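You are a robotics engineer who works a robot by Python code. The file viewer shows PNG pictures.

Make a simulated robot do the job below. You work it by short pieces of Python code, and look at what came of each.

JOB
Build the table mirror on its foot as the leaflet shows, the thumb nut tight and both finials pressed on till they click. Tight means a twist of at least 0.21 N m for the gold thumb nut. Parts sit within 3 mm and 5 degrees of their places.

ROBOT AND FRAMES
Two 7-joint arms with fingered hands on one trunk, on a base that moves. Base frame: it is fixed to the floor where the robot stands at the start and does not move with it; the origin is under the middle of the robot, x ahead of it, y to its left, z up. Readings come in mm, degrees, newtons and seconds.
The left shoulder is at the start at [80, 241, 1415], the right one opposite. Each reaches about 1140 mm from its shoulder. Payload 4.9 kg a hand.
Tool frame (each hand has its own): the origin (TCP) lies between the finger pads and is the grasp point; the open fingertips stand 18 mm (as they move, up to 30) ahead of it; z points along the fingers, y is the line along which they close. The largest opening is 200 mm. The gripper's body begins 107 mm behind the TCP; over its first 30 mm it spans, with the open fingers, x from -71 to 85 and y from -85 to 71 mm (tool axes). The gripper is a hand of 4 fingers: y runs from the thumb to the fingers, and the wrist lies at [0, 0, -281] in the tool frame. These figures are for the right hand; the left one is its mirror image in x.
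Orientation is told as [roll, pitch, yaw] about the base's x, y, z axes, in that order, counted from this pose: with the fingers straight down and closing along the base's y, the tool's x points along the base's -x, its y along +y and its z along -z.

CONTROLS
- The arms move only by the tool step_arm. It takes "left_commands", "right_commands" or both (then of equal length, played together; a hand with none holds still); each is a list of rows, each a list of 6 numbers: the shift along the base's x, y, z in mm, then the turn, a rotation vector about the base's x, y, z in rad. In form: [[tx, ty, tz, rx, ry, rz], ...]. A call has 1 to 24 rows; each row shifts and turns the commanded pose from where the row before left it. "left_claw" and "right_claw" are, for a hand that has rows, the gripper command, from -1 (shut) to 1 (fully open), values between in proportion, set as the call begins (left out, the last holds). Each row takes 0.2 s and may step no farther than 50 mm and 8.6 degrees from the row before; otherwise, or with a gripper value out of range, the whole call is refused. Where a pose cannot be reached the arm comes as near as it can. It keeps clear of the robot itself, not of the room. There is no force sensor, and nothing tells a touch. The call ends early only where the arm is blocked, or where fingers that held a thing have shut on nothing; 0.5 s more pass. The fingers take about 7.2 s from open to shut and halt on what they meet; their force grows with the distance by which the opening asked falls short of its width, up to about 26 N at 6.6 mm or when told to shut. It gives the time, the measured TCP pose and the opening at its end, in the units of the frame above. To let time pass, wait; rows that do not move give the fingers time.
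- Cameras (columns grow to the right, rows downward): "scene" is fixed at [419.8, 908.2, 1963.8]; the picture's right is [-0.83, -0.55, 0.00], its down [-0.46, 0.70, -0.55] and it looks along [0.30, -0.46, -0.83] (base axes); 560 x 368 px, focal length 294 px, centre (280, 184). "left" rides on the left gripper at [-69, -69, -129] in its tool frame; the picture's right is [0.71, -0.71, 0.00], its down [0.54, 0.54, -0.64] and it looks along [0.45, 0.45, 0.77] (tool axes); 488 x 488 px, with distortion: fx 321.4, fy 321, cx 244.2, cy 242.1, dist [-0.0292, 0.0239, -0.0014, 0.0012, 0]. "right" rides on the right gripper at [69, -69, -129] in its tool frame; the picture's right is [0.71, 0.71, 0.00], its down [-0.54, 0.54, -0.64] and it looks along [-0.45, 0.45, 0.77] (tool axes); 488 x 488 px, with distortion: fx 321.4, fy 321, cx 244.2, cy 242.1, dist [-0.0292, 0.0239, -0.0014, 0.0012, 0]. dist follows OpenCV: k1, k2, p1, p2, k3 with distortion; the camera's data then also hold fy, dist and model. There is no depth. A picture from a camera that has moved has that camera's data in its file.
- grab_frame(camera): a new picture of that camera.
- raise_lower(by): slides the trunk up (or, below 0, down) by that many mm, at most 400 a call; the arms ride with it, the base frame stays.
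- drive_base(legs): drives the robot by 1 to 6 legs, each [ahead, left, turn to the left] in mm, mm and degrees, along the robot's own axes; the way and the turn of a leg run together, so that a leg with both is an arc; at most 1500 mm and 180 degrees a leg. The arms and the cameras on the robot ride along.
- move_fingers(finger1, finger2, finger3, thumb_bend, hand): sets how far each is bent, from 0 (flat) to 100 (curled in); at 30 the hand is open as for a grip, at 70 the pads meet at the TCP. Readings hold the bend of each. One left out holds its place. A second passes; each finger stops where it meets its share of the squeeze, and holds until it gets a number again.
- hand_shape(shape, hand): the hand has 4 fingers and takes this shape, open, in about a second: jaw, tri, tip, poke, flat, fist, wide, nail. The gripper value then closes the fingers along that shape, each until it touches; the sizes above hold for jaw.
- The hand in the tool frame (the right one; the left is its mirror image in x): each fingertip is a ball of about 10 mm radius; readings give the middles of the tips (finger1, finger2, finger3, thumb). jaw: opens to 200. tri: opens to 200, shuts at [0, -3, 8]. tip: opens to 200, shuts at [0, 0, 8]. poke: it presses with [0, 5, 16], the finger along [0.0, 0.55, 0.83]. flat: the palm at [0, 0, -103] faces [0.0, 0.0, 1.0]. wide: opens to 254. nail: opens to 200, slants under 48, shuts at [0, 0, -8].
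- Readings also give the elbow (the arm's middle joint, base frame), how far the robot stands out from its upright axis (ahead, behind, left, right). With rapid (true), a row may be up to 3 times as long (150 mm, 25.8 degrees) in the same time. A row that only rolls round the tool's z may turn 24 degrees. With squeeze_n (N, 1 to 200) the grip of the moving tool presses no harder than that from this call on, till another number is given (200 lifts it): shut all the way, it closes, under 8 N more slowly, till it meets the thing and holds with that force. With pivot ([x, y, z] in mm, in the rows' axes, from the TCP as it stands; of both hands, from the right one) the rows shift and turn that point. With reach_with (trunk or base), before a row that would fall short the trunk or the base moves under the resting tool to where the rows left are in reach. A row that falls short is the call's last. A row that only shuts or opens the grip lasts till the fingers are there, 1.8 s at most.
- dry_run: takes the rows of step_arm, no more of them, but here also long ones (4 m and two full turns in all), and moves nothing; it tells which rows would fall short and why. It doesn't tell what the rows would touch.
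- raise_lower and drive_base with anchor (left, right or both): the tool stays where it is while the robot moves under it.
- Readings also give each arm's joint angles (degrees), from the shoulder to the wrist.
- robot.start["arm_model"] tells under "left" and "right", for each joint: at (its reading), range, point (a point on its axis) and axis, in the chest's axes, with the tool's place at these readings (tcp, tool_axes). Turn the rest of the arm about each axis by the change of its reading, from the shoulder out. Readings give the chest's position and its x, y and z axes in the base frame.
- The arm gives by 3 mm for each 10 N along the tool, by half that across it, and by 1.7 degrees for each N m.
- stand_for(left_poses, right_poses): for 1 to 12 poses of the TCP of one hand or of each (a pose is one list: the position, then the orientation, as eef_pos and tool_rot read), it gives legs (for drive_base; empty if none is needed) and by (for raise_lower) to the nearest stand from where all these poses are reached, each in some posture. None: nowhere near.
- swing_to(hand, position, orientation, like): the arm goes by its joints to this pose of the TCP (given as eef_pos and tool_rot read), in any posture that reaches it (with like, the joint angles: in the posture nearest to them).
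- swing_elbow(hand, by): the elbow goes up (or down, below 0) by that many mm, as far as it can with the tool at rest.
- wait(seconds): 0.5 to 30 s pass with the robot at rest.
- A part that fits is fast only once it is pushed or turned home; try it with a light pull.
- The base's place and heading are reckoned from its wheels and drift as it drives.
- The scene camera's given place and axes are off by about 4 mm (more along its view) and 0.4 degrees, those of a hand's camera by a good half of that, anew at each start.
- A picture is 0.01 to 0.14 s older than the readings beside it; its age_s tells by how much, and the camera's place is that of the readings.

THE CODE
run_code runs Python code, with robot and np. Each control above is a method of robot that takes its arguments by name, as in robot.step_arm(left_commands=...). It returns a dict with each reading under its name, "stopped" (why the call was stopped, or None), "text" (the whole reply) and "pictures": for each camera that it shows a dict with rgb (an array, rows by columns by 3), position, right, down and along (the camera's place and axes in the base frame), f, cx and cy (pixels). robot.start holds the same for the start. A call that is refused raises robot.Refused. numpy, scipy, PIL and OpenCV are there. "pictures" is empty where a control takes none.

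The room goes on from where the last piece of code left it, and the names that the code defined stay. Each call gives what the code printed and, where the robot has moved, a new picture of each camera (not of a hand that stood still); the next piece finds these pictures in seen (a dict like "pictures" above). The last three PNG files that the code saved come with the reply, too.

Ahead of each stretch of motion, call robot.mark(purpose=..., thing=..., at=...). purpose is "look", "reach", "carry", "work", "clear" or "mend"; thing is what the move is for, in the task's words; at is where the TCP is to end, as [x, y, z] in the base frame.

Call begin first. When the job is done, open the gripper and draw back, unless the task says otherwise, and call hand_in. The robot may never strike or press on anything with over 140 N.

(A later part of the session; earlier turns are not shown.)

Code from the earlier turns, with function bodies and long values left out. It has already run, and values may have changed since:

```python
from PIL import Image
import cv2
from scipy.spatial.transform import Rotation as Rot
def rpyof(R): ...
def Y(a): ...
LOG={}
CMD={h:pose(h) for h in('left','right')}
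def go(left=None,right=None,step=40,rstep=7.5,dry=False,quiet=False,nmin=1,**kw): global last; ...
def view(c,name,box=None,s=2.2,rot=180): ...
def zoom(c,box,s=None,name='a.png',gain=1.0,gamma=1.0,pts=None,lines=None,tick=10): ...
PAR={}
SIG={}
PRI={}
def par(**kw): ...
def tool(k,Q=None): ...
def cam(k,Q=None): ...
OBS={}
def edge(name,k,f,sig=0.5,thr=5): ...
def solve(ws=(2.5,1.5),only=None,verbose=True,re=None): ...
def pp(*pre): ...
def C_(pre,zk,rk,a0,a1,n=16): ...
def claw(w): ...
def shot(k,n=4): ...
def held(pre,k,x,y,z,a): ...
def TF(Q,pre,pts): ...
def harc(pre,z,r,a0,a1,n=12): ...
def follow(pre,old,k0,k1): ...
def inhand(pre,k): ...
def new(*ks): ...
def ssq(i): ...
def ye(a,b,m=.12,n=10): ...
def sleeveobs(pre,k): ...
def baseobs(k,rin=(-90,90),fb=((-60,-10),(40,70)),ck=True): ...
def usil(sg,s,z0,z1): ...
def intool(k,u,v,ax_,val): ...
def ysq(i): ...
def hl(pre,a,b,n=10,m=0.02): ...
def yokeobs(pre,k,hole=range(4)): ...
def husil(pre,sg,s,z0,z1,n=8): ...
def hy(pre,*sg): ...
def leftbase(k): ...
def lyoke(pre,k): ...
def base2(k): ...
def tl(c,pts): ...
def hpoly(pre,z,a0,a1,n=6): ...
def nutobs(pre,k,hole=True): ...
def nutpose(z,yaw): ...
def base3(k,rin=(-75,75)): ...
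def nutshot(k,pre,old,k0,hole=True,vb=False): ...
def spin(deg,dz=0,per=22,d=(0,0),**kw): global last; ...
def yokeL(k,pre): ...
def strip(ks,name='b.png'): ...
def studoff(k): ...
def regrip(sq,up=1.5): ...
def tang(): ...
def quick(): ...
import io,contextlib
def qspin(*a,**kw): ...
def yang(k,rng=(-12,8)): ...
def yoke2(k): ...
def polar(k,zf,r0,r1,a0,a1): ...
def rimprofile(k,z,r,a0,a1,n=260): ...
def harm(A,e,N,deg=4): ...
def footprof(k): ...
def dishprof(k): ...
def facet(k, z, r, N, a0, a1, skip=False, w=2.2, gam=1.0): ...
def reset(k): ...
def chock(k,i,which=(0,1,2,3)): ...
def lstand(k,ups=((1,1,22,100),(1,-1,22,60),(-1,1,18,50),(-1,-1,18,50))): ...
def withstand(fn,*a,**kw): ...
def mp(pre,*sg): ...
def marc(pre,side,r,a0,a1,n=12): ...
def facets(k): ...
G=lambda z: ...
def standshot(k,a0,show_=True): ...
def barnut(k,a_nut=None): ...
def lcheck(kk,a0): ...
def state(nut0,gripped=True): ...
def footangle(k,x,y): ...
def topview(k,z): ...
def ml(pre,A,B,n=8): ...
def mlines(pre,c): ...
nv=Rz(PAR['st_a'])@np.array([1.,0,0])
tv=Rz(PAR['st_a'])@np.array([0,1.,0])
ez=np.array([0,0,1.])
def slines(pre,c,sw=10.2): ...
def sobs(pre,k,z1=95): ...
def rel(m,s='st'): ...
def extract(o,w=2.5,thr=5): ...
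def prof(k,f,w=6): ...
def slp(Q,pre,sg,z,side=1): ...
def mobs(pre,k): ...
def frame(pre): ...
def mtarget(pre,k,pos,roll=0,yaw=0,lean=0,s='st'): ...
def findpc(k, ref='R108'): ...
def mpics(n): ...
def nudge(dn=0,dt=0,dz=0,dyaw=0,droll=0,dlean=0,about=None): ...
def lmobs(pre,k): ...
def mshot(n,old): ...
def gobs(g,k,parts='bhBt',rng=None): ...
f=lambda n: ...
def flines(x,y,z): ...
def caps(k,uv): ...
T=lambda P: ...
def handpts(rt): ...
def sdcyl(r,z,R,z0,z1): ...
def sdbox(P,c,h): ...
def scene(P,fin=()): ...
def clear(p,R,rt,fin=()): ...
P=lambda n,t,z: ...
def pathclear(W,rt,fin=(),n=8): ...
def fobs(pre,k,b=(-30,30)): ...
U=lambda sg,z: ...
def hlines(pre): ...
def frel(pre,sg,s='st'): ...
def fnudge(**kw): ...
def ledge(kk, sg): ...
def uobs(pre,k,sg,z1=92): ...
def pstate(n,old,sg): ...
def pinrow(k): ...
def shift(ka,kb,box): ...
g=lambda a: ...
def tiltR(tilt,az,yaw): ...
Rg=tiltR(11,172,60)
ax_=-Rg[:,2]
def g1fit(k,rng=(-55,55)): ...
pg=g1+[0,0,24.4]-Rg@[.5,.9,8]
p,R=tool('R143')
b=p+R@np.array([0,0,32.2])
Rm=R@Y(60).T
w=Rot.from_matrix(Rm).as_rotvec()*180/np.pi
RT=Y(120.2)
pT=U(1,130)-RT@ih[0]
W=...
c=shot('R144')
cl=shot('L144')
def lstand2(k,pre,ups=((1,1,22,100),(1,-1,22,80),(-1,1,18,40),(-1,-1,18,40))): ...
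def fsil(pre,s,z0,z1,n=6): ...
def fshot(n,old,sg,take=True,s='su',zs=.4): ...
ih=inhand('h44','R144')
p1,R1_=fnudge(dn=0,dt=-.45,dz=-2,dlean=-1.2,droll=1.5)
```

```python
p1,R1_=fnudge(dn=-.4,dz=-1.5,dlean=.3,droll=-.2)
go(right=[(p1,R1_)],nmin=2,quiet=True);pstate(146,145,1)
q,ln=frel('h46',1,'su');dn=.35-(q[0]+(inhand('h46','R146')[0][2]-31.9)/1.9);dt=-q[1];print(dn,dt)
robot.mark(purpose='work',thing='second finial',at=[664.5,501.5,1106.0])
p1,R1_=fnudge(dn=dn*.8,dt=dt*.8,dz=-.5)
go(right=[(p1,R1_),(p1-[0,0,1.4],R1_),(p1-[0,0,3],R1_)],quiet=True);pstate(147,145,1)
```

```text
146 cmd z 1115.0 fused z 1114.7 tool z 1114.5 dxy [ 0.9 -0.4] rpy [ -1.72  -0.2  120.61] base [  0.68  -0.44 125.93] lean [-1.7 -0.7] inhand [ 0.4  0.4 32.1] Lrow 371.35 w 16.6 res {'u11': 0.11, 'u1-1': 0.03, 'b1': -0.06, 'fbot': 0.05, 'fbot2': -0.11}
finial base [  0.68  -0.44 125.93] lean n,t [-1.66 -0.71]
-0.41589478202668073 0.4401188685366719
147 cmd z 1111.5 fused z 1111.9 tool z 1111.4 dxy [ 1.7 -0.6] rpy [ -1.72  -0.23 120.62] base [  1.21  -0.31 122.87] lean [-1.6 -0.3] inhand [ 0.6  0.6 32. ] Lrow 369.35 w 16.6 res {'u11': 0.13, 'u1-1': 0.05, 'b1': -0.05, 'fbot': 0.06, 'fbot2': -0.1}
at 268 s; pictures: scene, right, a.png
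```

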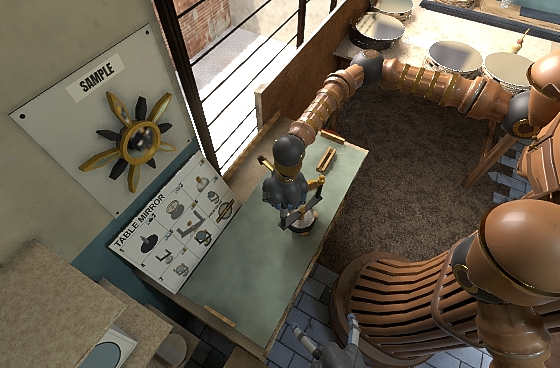

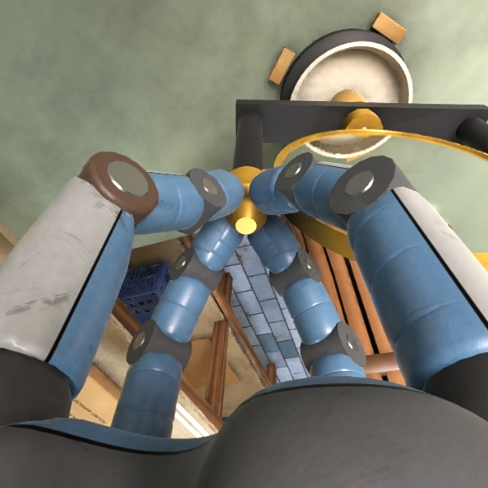

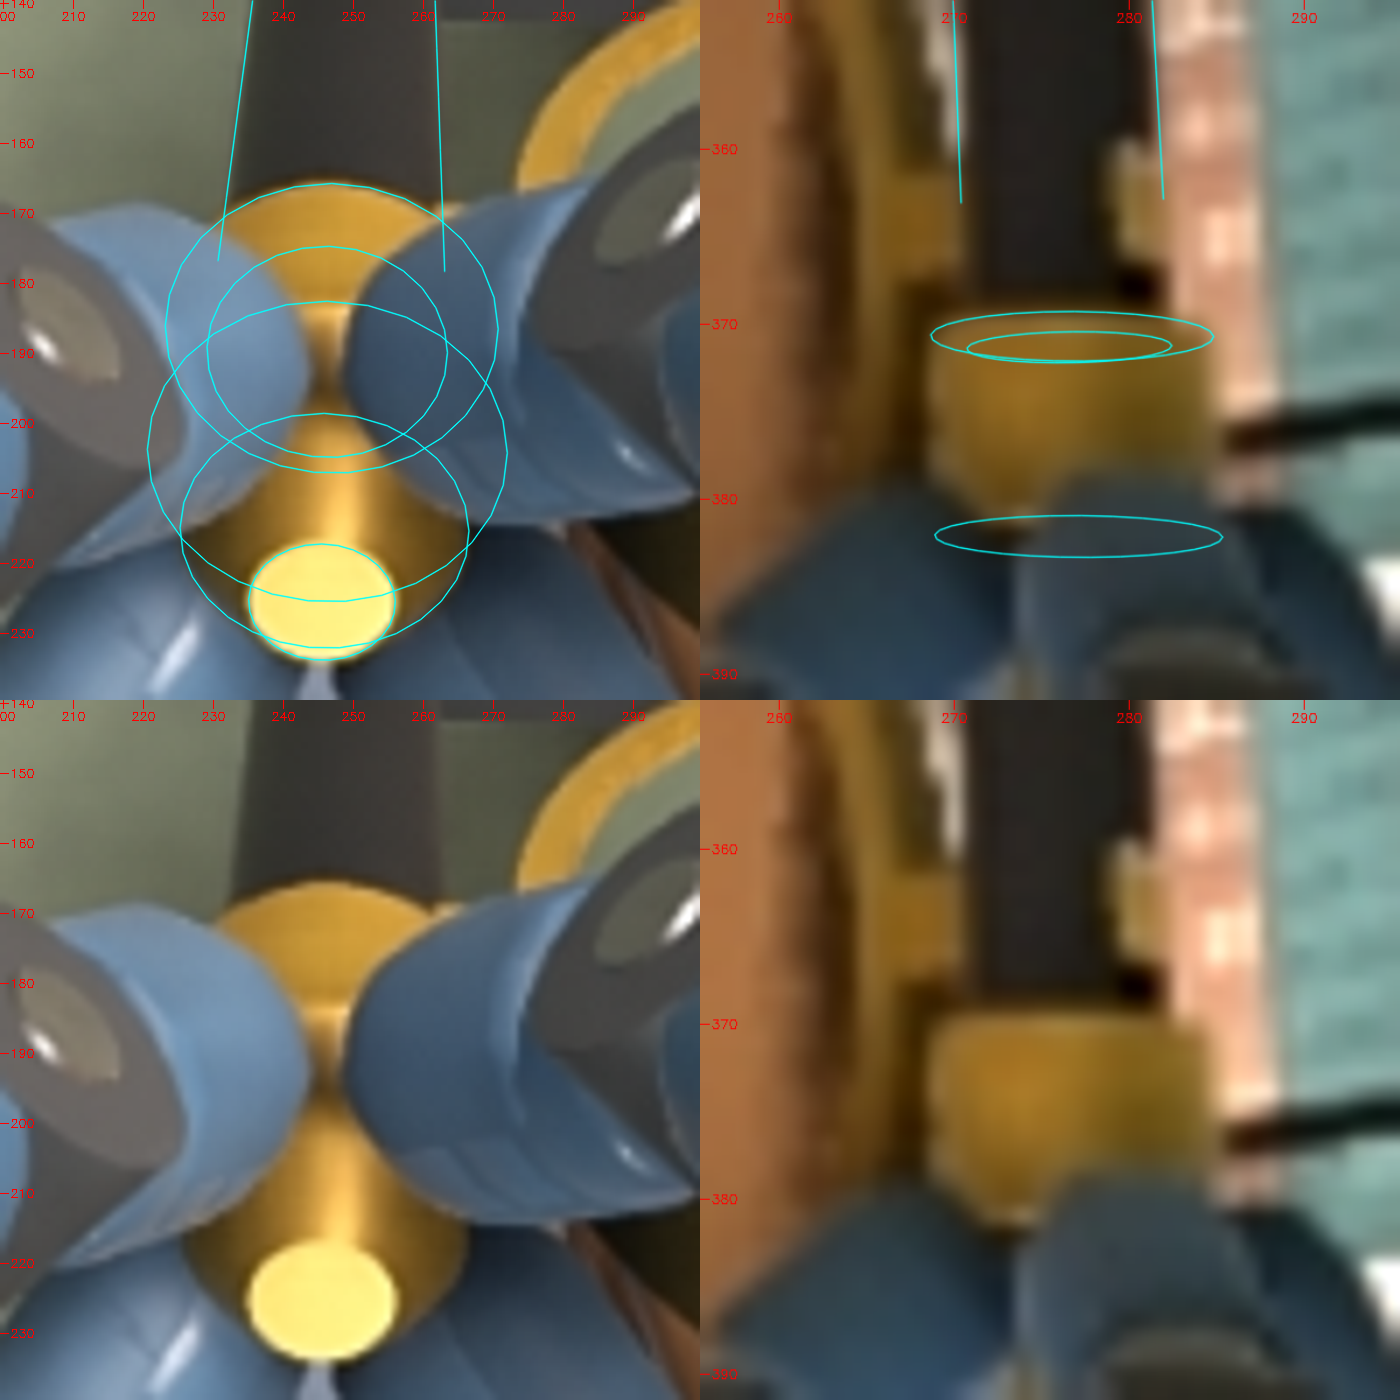

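```python
p1,R1_=fnudge(dn=-.75,dt=.3,dz=-.3,dlean=.4,droll=-.2)
go(right=[(p1,R1_),(p1-[0,0,.7],R1_),(p1-[0,0,2],R1_)],quiet=True);pstate(148,145,1)
```

```text
148 cmd z 1109.2 fused z 1108.1 tool z 1107.8 dxy [ 1.2 -0.3] rpy [ -1.09  -0.1  120.6 ] base [  0.2    0.15 119.37] lean [-1.2 -0. ] inhand [ 0.6  0.4 31.8] Lrow 367.0 w 16.6 res {'u11': 0.11, 'u1-1': 0.01, 'b1': -0.05, 'fbot': 0.07, 'fbot2': -0.12}
at 269 s; pictures: scene, right, a.png
```

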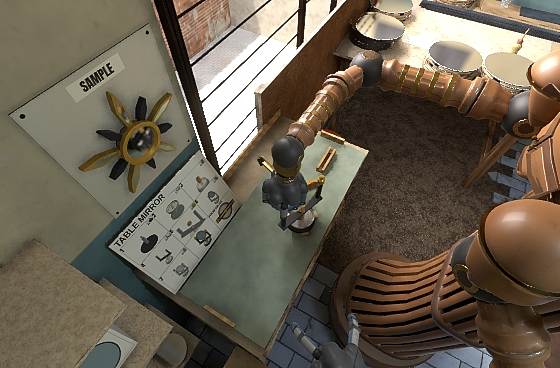

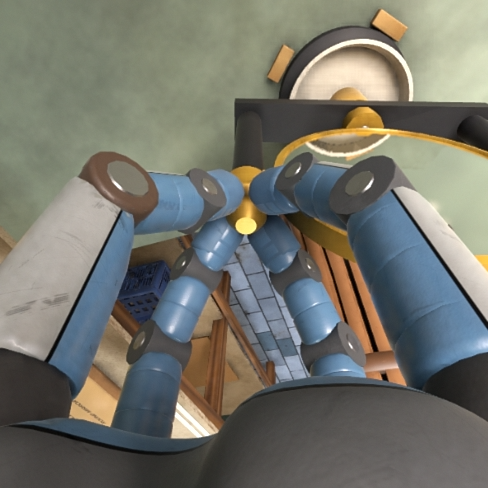

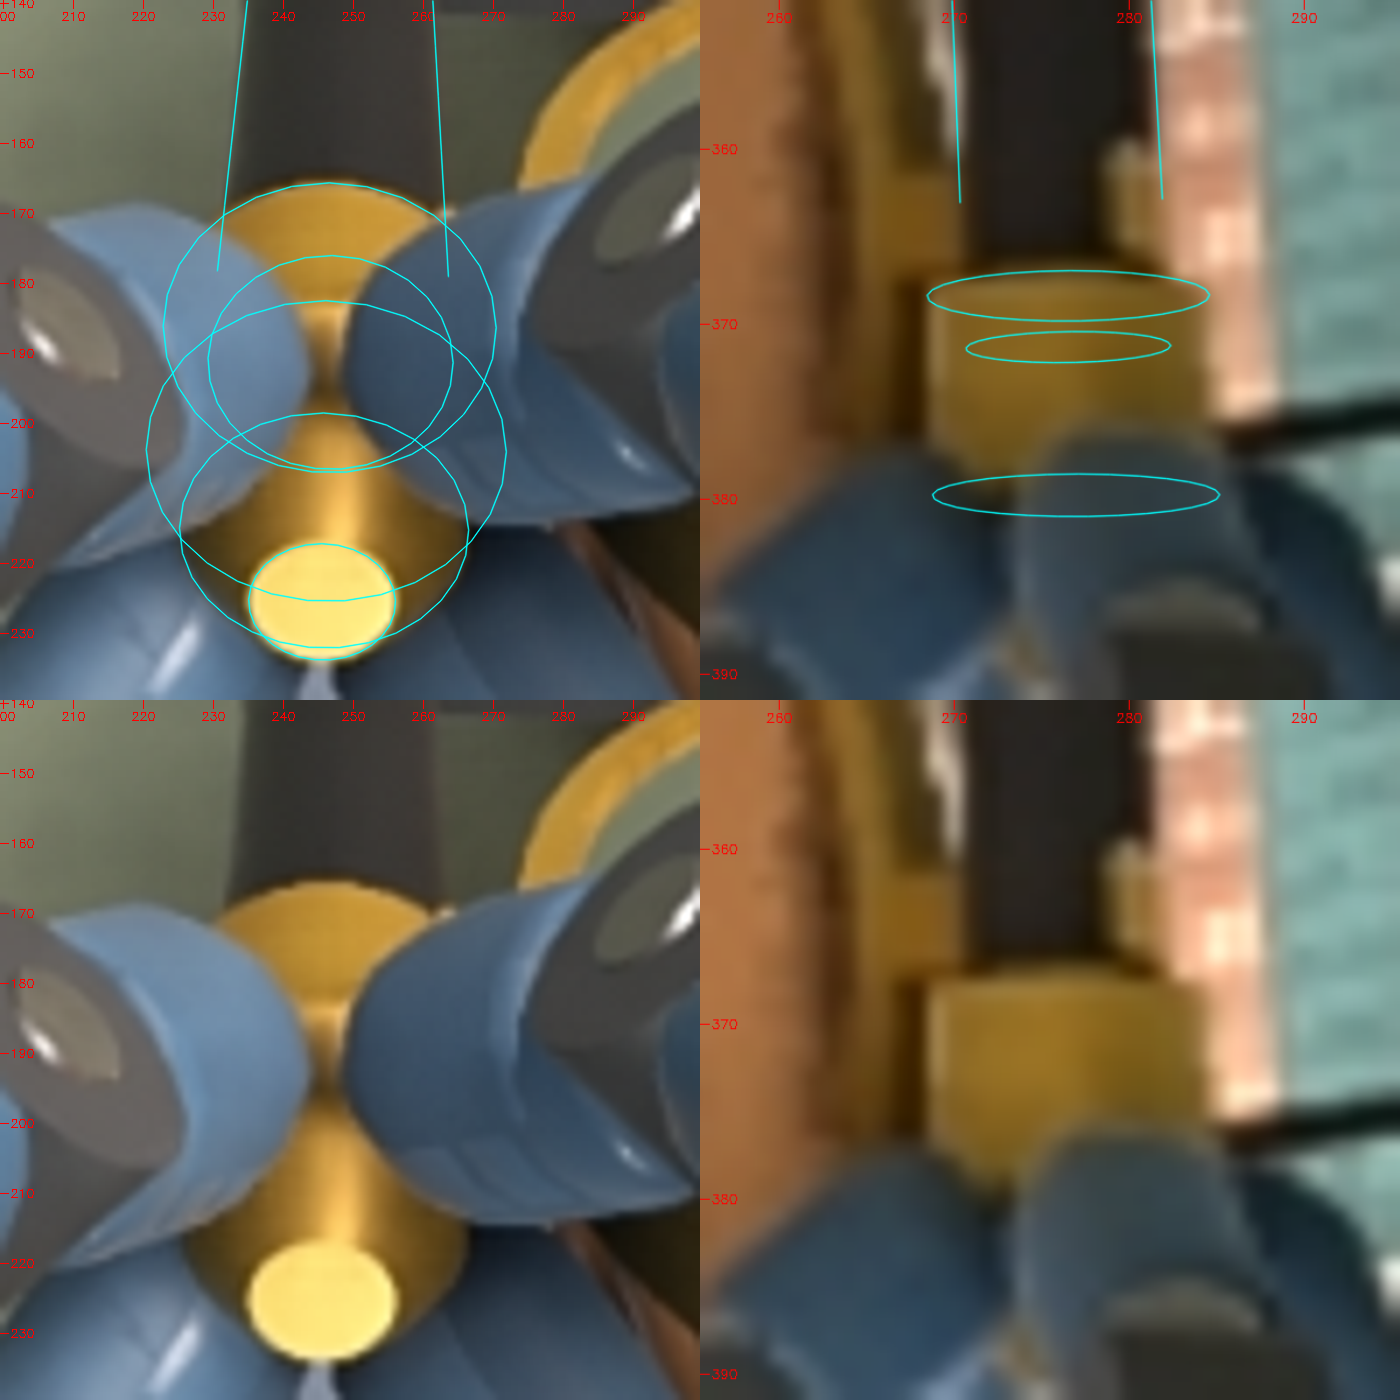

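```python
BY=dict(barend=(226,92,250,112),rim=(275,138,298,156),base=(236,160,256,171),top=(231,213,260,238),dish=(320,34,395,62),chock=(262,42,298,88))
p,R=CMD['right']
go(right=[(np.r_[p[:2],1107.6],R)],nmin=2,quiet=True);pstate(149,145,1)
go(right=[(np.r_[p[:2],1101.5],R)],step=2.2,quiet=True);pstate(150,145,1)
for n in(148,150): print(n,{nm:shift('R149',f'R{n}',b).tolist() for nm,b in BY.items()})
```

```text
149 cmd z 1107.6 fused z 1107.0 tool z 1107.0 dxy [ 1.4 -0.3] rpy [ -1.03  -0.47 120.52] base [  0.14   0.16 118.76] lean [-0.8 -0.2] inhand [ 0.7  0.4 31.7] Lrow 366.7 w 16.6 res {'u11': 0.07, 'u1-1': 0.01, 'b1': -0.03, 'fbot': 0.08, 'fbot2': -0.11}
150 cmd z 1101.5 fused z 1106.6 tool z 1106.2 dxy [ 1.1 -0.8] rpy [ -1.05  -0.39 120.48] base [  0.19  -0.5  117.99] lean [-0.9  0.3] inhand [ 0.8  0.5 31.6] Lrow 366.05 w 16.6 res {'u11': 0.08, 'u1-1': -0.06, 'b1': -0.06, 'fbot': 0.03, 'fbot2': -0.11}
148 {'barend': [-0.68, 0.74], 'rim': [-0.47, 0.2], 'base': [-0.09, -0.01], 'top': [0.02, -0.04], 'dish': [-1.45, 1.26], 'chock': [-1.03, 1.15]}
150 {'barend': [-0.76, 0.57], 'rim': [-0.52, 0.62], 'base': [0.06, 0.0], 'top': [-0.06, 0.06], 'dish': [-0.5, 0.19], 'chock': [-0.58, 0.22]}
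at 271 s; pictures: scene, a.png
```

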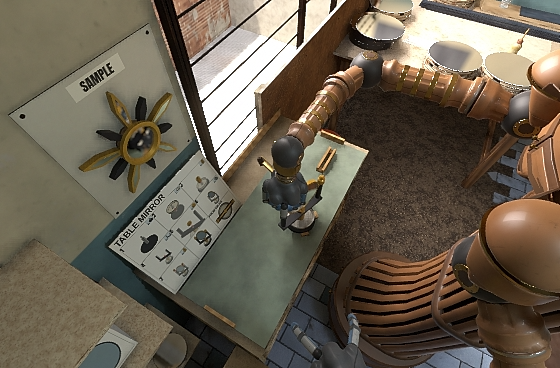

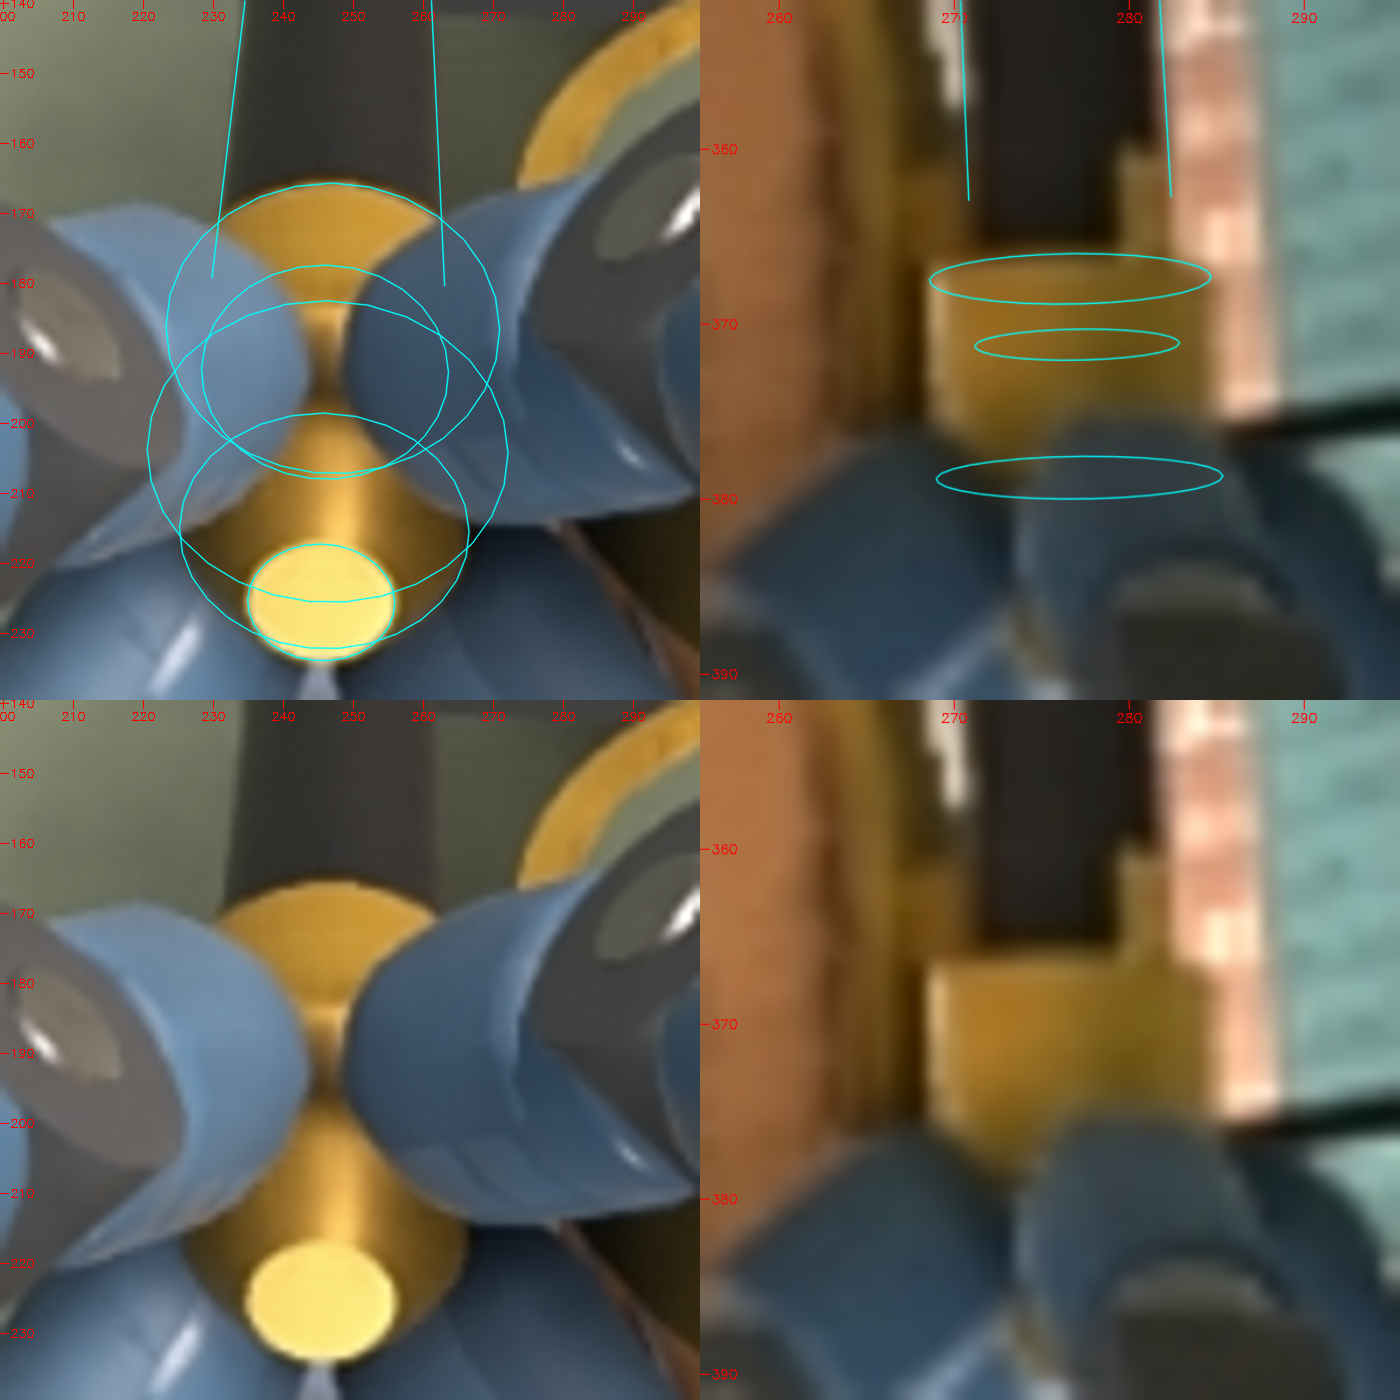

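```python
p,R=CMD['right']
go(right=[(np.r_[p[:2],1095.4],R),(np.r_[p[:2],1095.1],R)],step=2.2,quiet=True);pstate(151,145,1)
for n in(151,): print(n,{nm:shift('R150',f'R{n}',b).tolist() for nm,b in BY.items()})
A=LOG['L151']['rgb'].astype(float);B=LOG['L149']['rgb'].astype(float)
Image.fromarray(np.clip(128+3*(A-B),0,255).astype(np.uint8)).crop((150,255,310,415)).resize((800,800),Image.BICUBIC).save('b.png')
```

```text
151 cmd z 1095.1 fused z 1106.4 tool z 1105.8 dxy [ 1.1 -0.7] rpy [ -1.14  -0.46 120.55] base [  0.16  -0.44 117.78] lean [-1.1  0.4] inhand [ 0.8  0.6 31.5] Lrow 366.1 w 16.6 res {'u11': 0.08, 'u1-1': -0.1, 'b1': -0.02, 'fbot': 0.12, 'fbot2': -0.07}
151 {'barend': [0.34, 0.28], 'rim': [0.29, 0.24], 'base': [-0.24, 0.29], 'top': [-0.17, 0.28], 'dish': [0.56, 0.36], 'chock': [0.5, 0.3]}
at 272 s; pictures: scene, a.png, b.png
```

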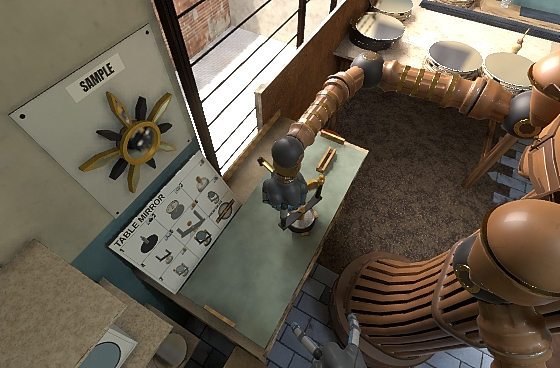

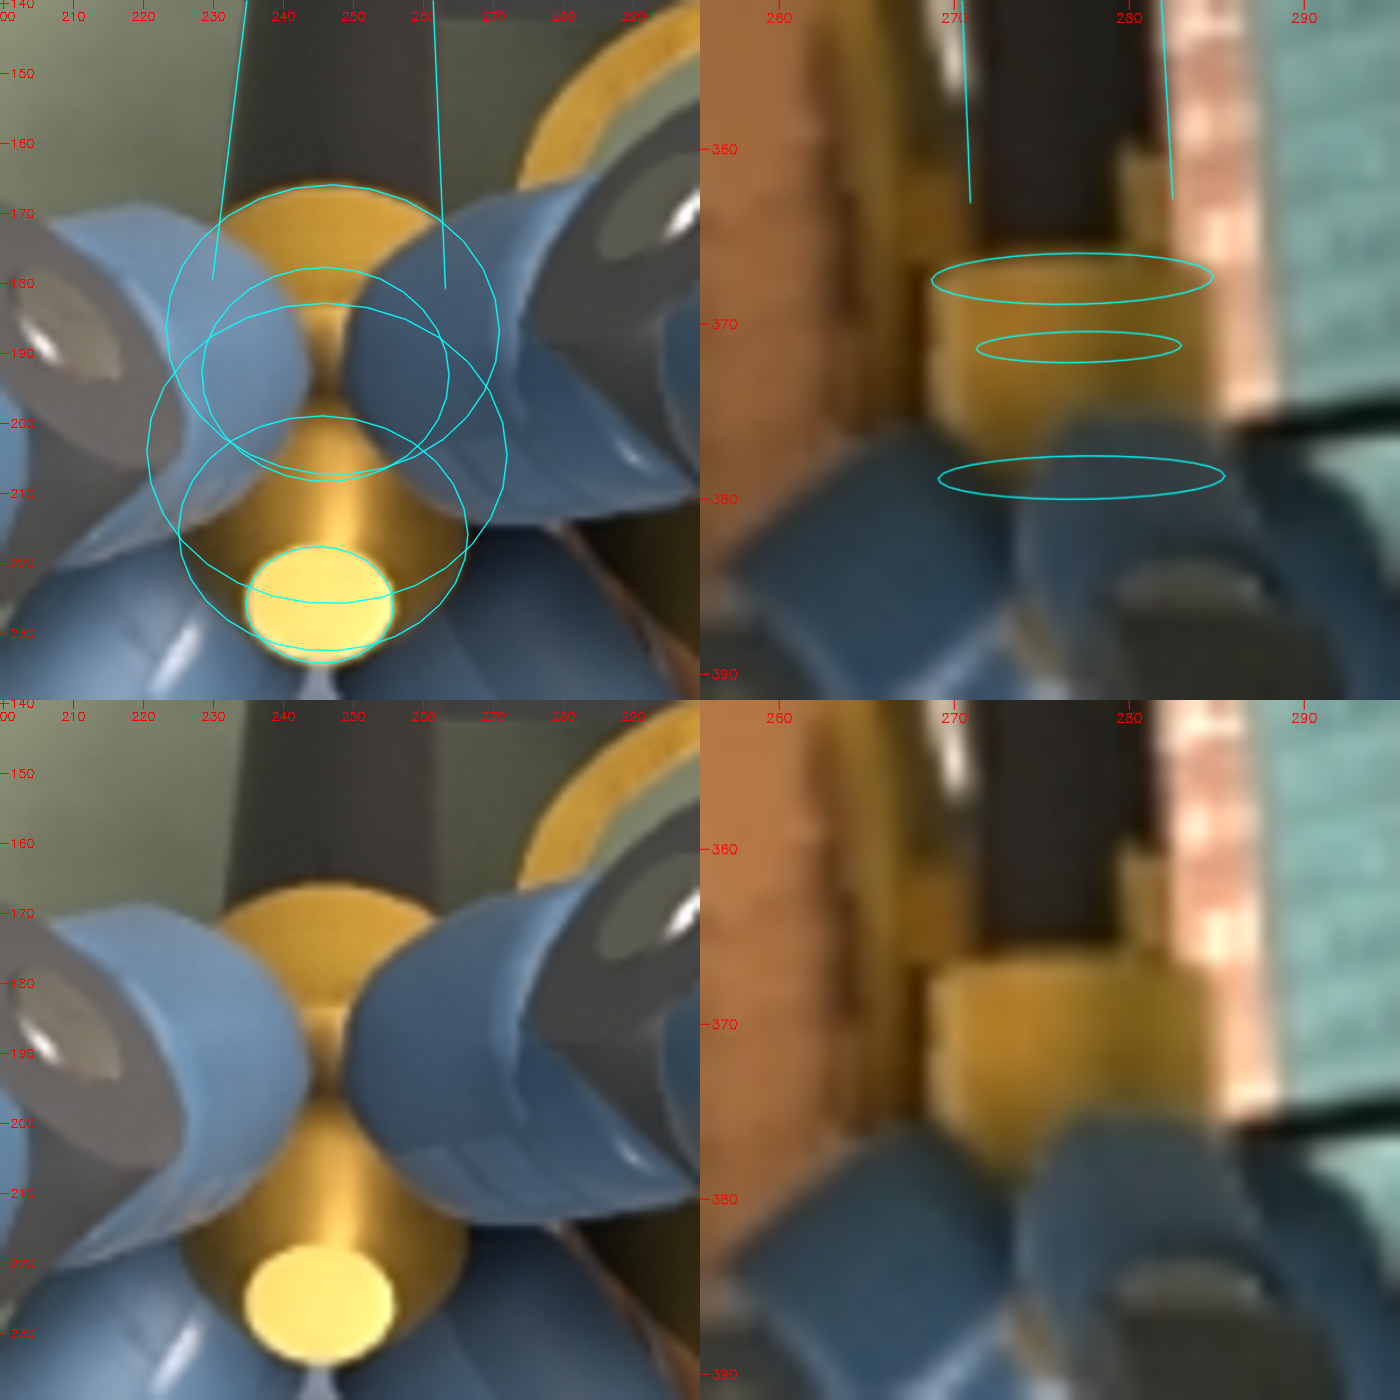

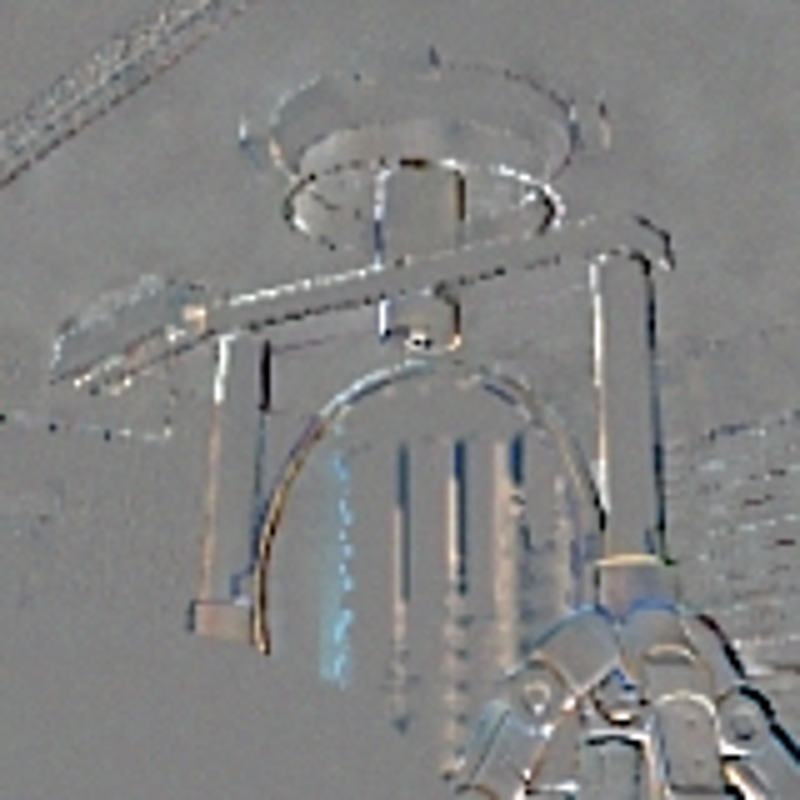

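```python
p,R=CMD['right'];go(right=[(np.r_[p[:2],1106.0],R),(np.r_[p[:2],1107.9],R),(np.r_[p[:2],1108.9],R),(np.r_[p[:2],1109.5],R),(np.r_[p[:2],1109.9],R)],step=4,quiet=True);pstate(152,145,1)
for n in(152,): print(n,{nm:shift('R151',f'R{n}',b).tolist() for nm,b in BY.items()})
```

```text
152 cmd z 1109.9 fused z 1106.5 tool z 1106.5 dxy [ 1.5 -0.7] rpy [ -0.89  -0.45 120.5 ] base [  0.37  -0.44 118.04] lean [-0.9  0.2] inhand [ 0.8  0.6 31.9] Lrow 366.2 w 16.5 res {'u11': 0.08, 'u1-1': -0.05, 'b1': -0.03, 'fbot': 0.05, 'fbot2': -0.14}
152 {'barend': [-0.31, -0.43], 'rim': [-0.16, -0.38], 'base': [0.5, -0.3], 'top': [0.48, -0.34], 'dish': [-0.72, -0.55], 'chock': [-0.59, -0.52]}
at 273 s; pictures: scene, a.png
```

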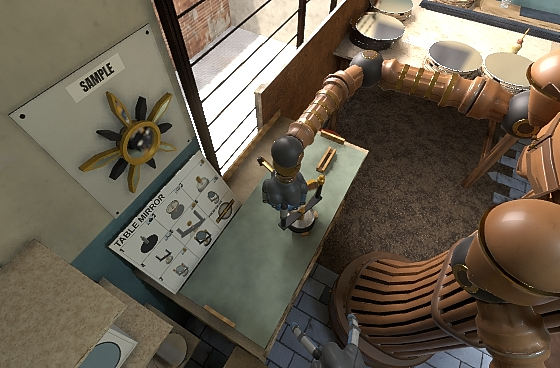

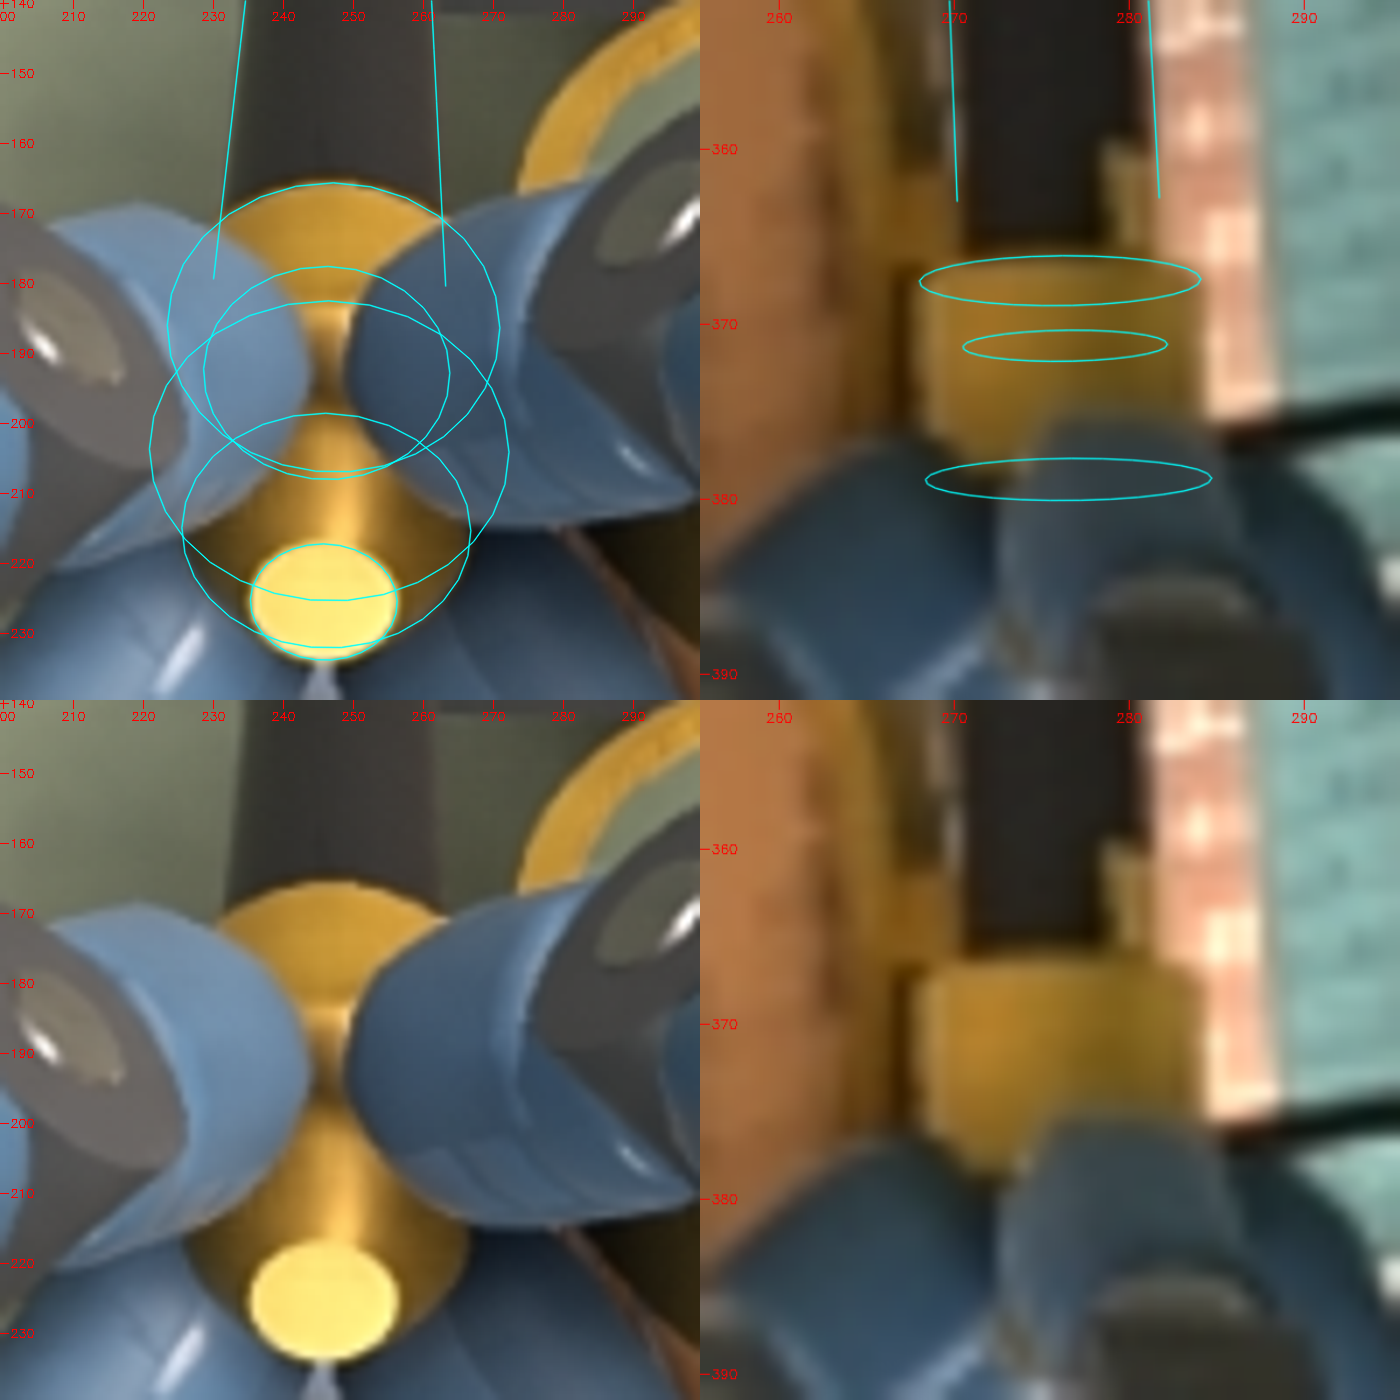

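```python
p,R=CMD['right']
robot.mark(purpose='clear',thing='second finial',at=[float(v) for v in P(-15,10,1290)])
go(right=[(np.r_[p[:2]+[.1,-.2],1106.6],R)],nmin=2,right_claw=-1,squeeze_n=6,quiet=True);pstate(153,145,1)
p,R=CMD['right'];go(right=[(p,R),(p+[0,0,.5],R),(p+[0,0,1.5],R),(p+[0,0,3.3],R)],right_claw=claw(45));c=shot('R154');shot('L154')
for n in(153,154): print(n,{nm:shift('R152',f'R{n}',b).tolist() for nm,b in BY.items()})
uobs('su','R154',1);held('h54','R154',*TF(PAR,'h52',[0,0,0])[0],0);SIG['h54_a']=.01;SIG['h54_z']=.4;fobs('h54','R154',(-75,75));edge('fh','R154',harc('h54','F_h','F_r',-120,120,24),thr=3)
solve(ws=(3,2,1.5),verbose=new('R154'),re=new('R154'));frel('h54',1,'su');print(tool('R154')[0],CMD['right'][0])
zoom(cam('R154'),(190,130,310,250),8,'b.png',lines=hlines('h54'))
```

```text
153 cmd z 1106.6 fused z 1106.5 tool z 1106.4 dxy [ 1.2 -0.4] rpy [ -1.01  -0.47 120.53] base [  0.32  -0.48 117.95] lean [-0.6  0.3] inhand [ 0.9  0.6 31.9] Lrow 366.2 w 17.2 res {'u11': 0.03, 'u1-1': -0.04, 'b1': -0.04, 'fbot': 0.05, 'fbot2': -0.12}
t 276.4 stopped None
right [664.4, 502.2, 1108.1] [-0.9, -0.5, 120.7] w 44.6 jaw [61.0, 61.0, 61.0, 61.0] 
   tips [[31.7, 0.4, 8.1], [-0.3, 32.0, 7.5], [-32.6, 0.0, 7.7], [-0.1, -32.4, 9.1]] 
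   q [2.2, 87.0, -90.1, 93.6, 86.2, -89.0, -119.2] elbow [627.2, 81.7, 1394.6] cmd [ 663.38  502.05 1109.9 ] [ -1.13  -0.43 120.2 ]
R154 fused [ 664.41  502.67 1108.31] [ -0.98  -0.52 120.65]
L154 fused [ 336.9   792.29 1072.64] [ 14.61  13.99 177.72]
153 {'barend': [0.31, 0.01], 'rim': [0.01, 0.02], 'base': [0.19, -0.2], 'top': [-0.02, -0.48], 'dish': [0.34, 0.13], 'chock': [0.44, 0.04]}
154 {'barend': [1.4, -0.35], 'rim': [8.28, -7.68], 'base': [1.19, -1.24], 'top': [1.64, -2.28], 'dish': [0.78, -0.08], 'chock': [1.2, -0.33]}
R154:ck00[6] -0.20/0.51; R154:ck01[6] -0.04/0.06; R154:ck30[6] -0.18/0.19; R154:ck31[6] +0.14/0.16; R154:dr[20] +0.04/0.22; R154:e0[10] +0.19/0.22; R154:e2[10] +0.20/0.21; R154:u11[8] +0.16/0.18; R154:u1-1[8] -0.48/0.49; R154:fb[11] -0.01/0.20; R154:ft[20] -0.03/0.15; R154:fh[24] +0.21/0.53
finial base [  0.08  -0.18 117.71] lean n,t [-0.98 -0.01]
[ 664.91  502.37 1108.38] [ 663.38  502.05 1109.9 ]
at 276 s; pictures: scene, right, a.png, b.png
```

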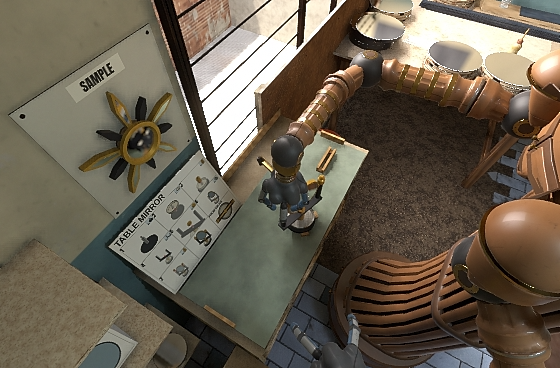

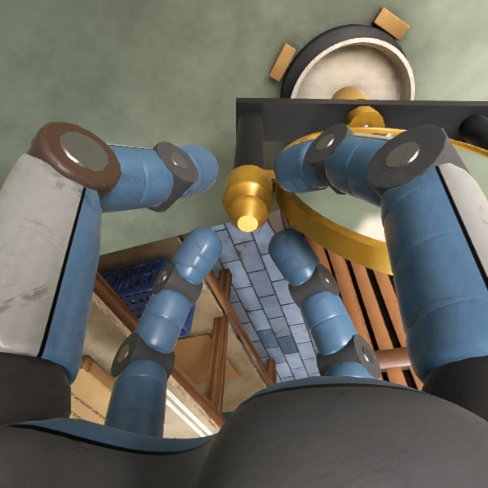

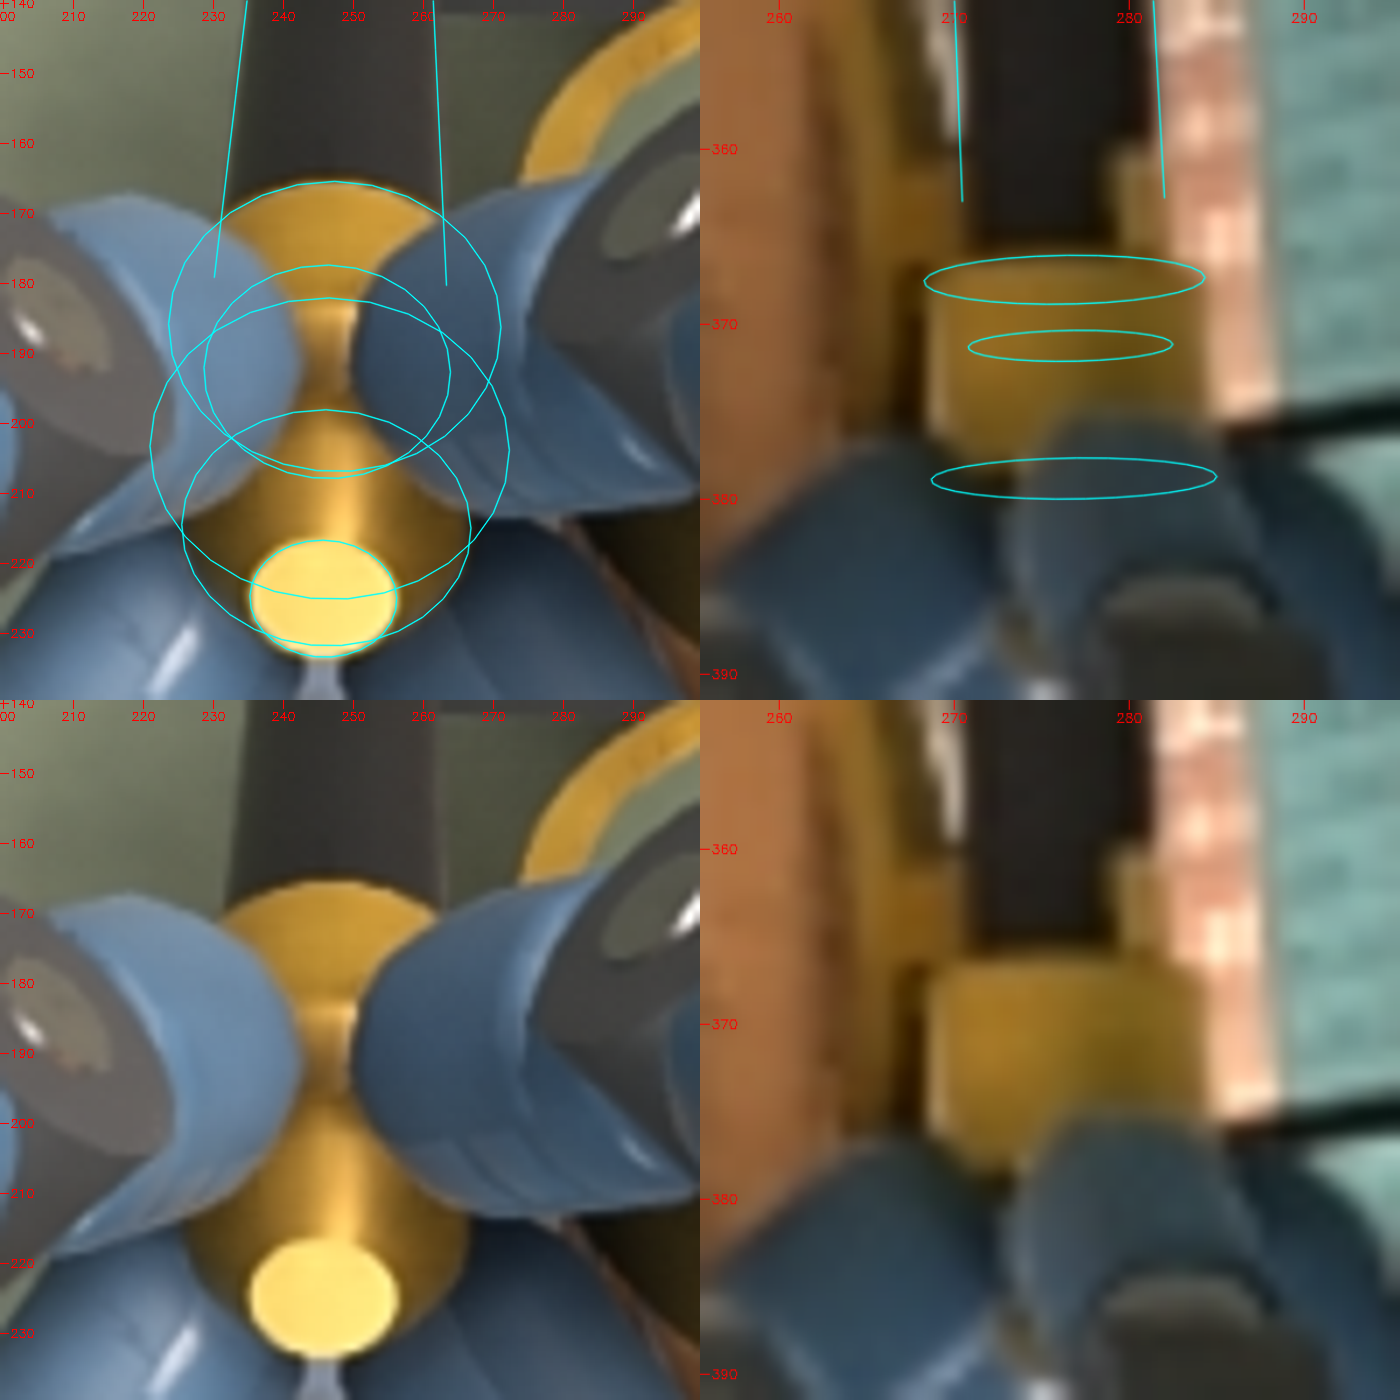

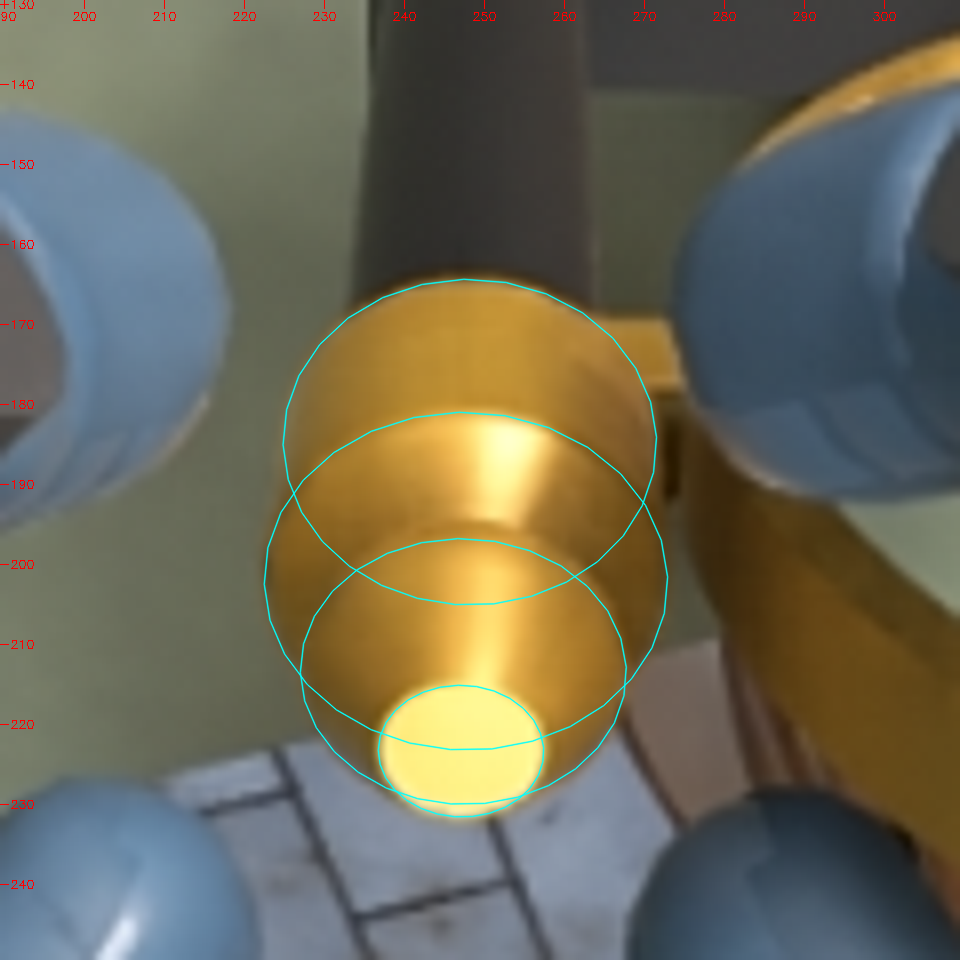

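```python
p,R=CMD['right']
W=[(np.r_[p[:2],1140],R),(P(-2,82,1195),Y(120.2)),(P(-8,45,1255),Y(120.2)),(P(-12,10,1290),Y(120.2))]
print(pathclear(W,33,(1,-1)),pathclear(W,55,(1,-1)))
go(right=W,step=20,right_claw=claw(100))
c=shot('R155');cl=shot('L155')
zoom(c,(120,0,380,170),5,'a.png',gain=1.2);view(cl,'b.png',box=(160,255,310,425),s=6)
s=robot.grab_frame(camera='scene')['pictures']['scene'];Image.fromarray(s['rgb']).crop((100,100,400,368)).resize((1200,1072),Image.LANCZOS).save('c.png')
```

```text
[(6.5, 'mirror'), (14.5, 'mirror'), (49.4, 'mirror'), (95.4, 'mirror')]
[(22.0, 'mirror'), (22.8, 'mirror'), (49.7, 'mirror'), (96.7, 'mirror')]
6.5 22.0
t 279.3 stopped None
right [633.2, 427.1, 1288.9] [-0.1, -0.1, 120.5] w 98.2 jaw [50.0, 50.0, 50.0, 50.0] 
   tips [[58.7, 0.0, 8.0], [0.0, 58.9, 7.8], [-59.3, 0.1, 8.2], [0.3, -59.2, 9.5]] 
   q [10.2, 97.7, -76.8, 102.7, 100.5, -100.8, -116.0] elbow [621.4, 16.3, 1483.3] cmd [ 631.77  426.28 1290.  ] [  0.    0.  120.2]
R155 fused [ 633.5   427.78 1288.98] [ -0.08  -0.15 120.5 ]
L155 fused [ 336.72  792.24 1072.65] [ 14.61  14.   177.73]
at 279 s; pictures: scene, right, a.png, b.png, c.png
```

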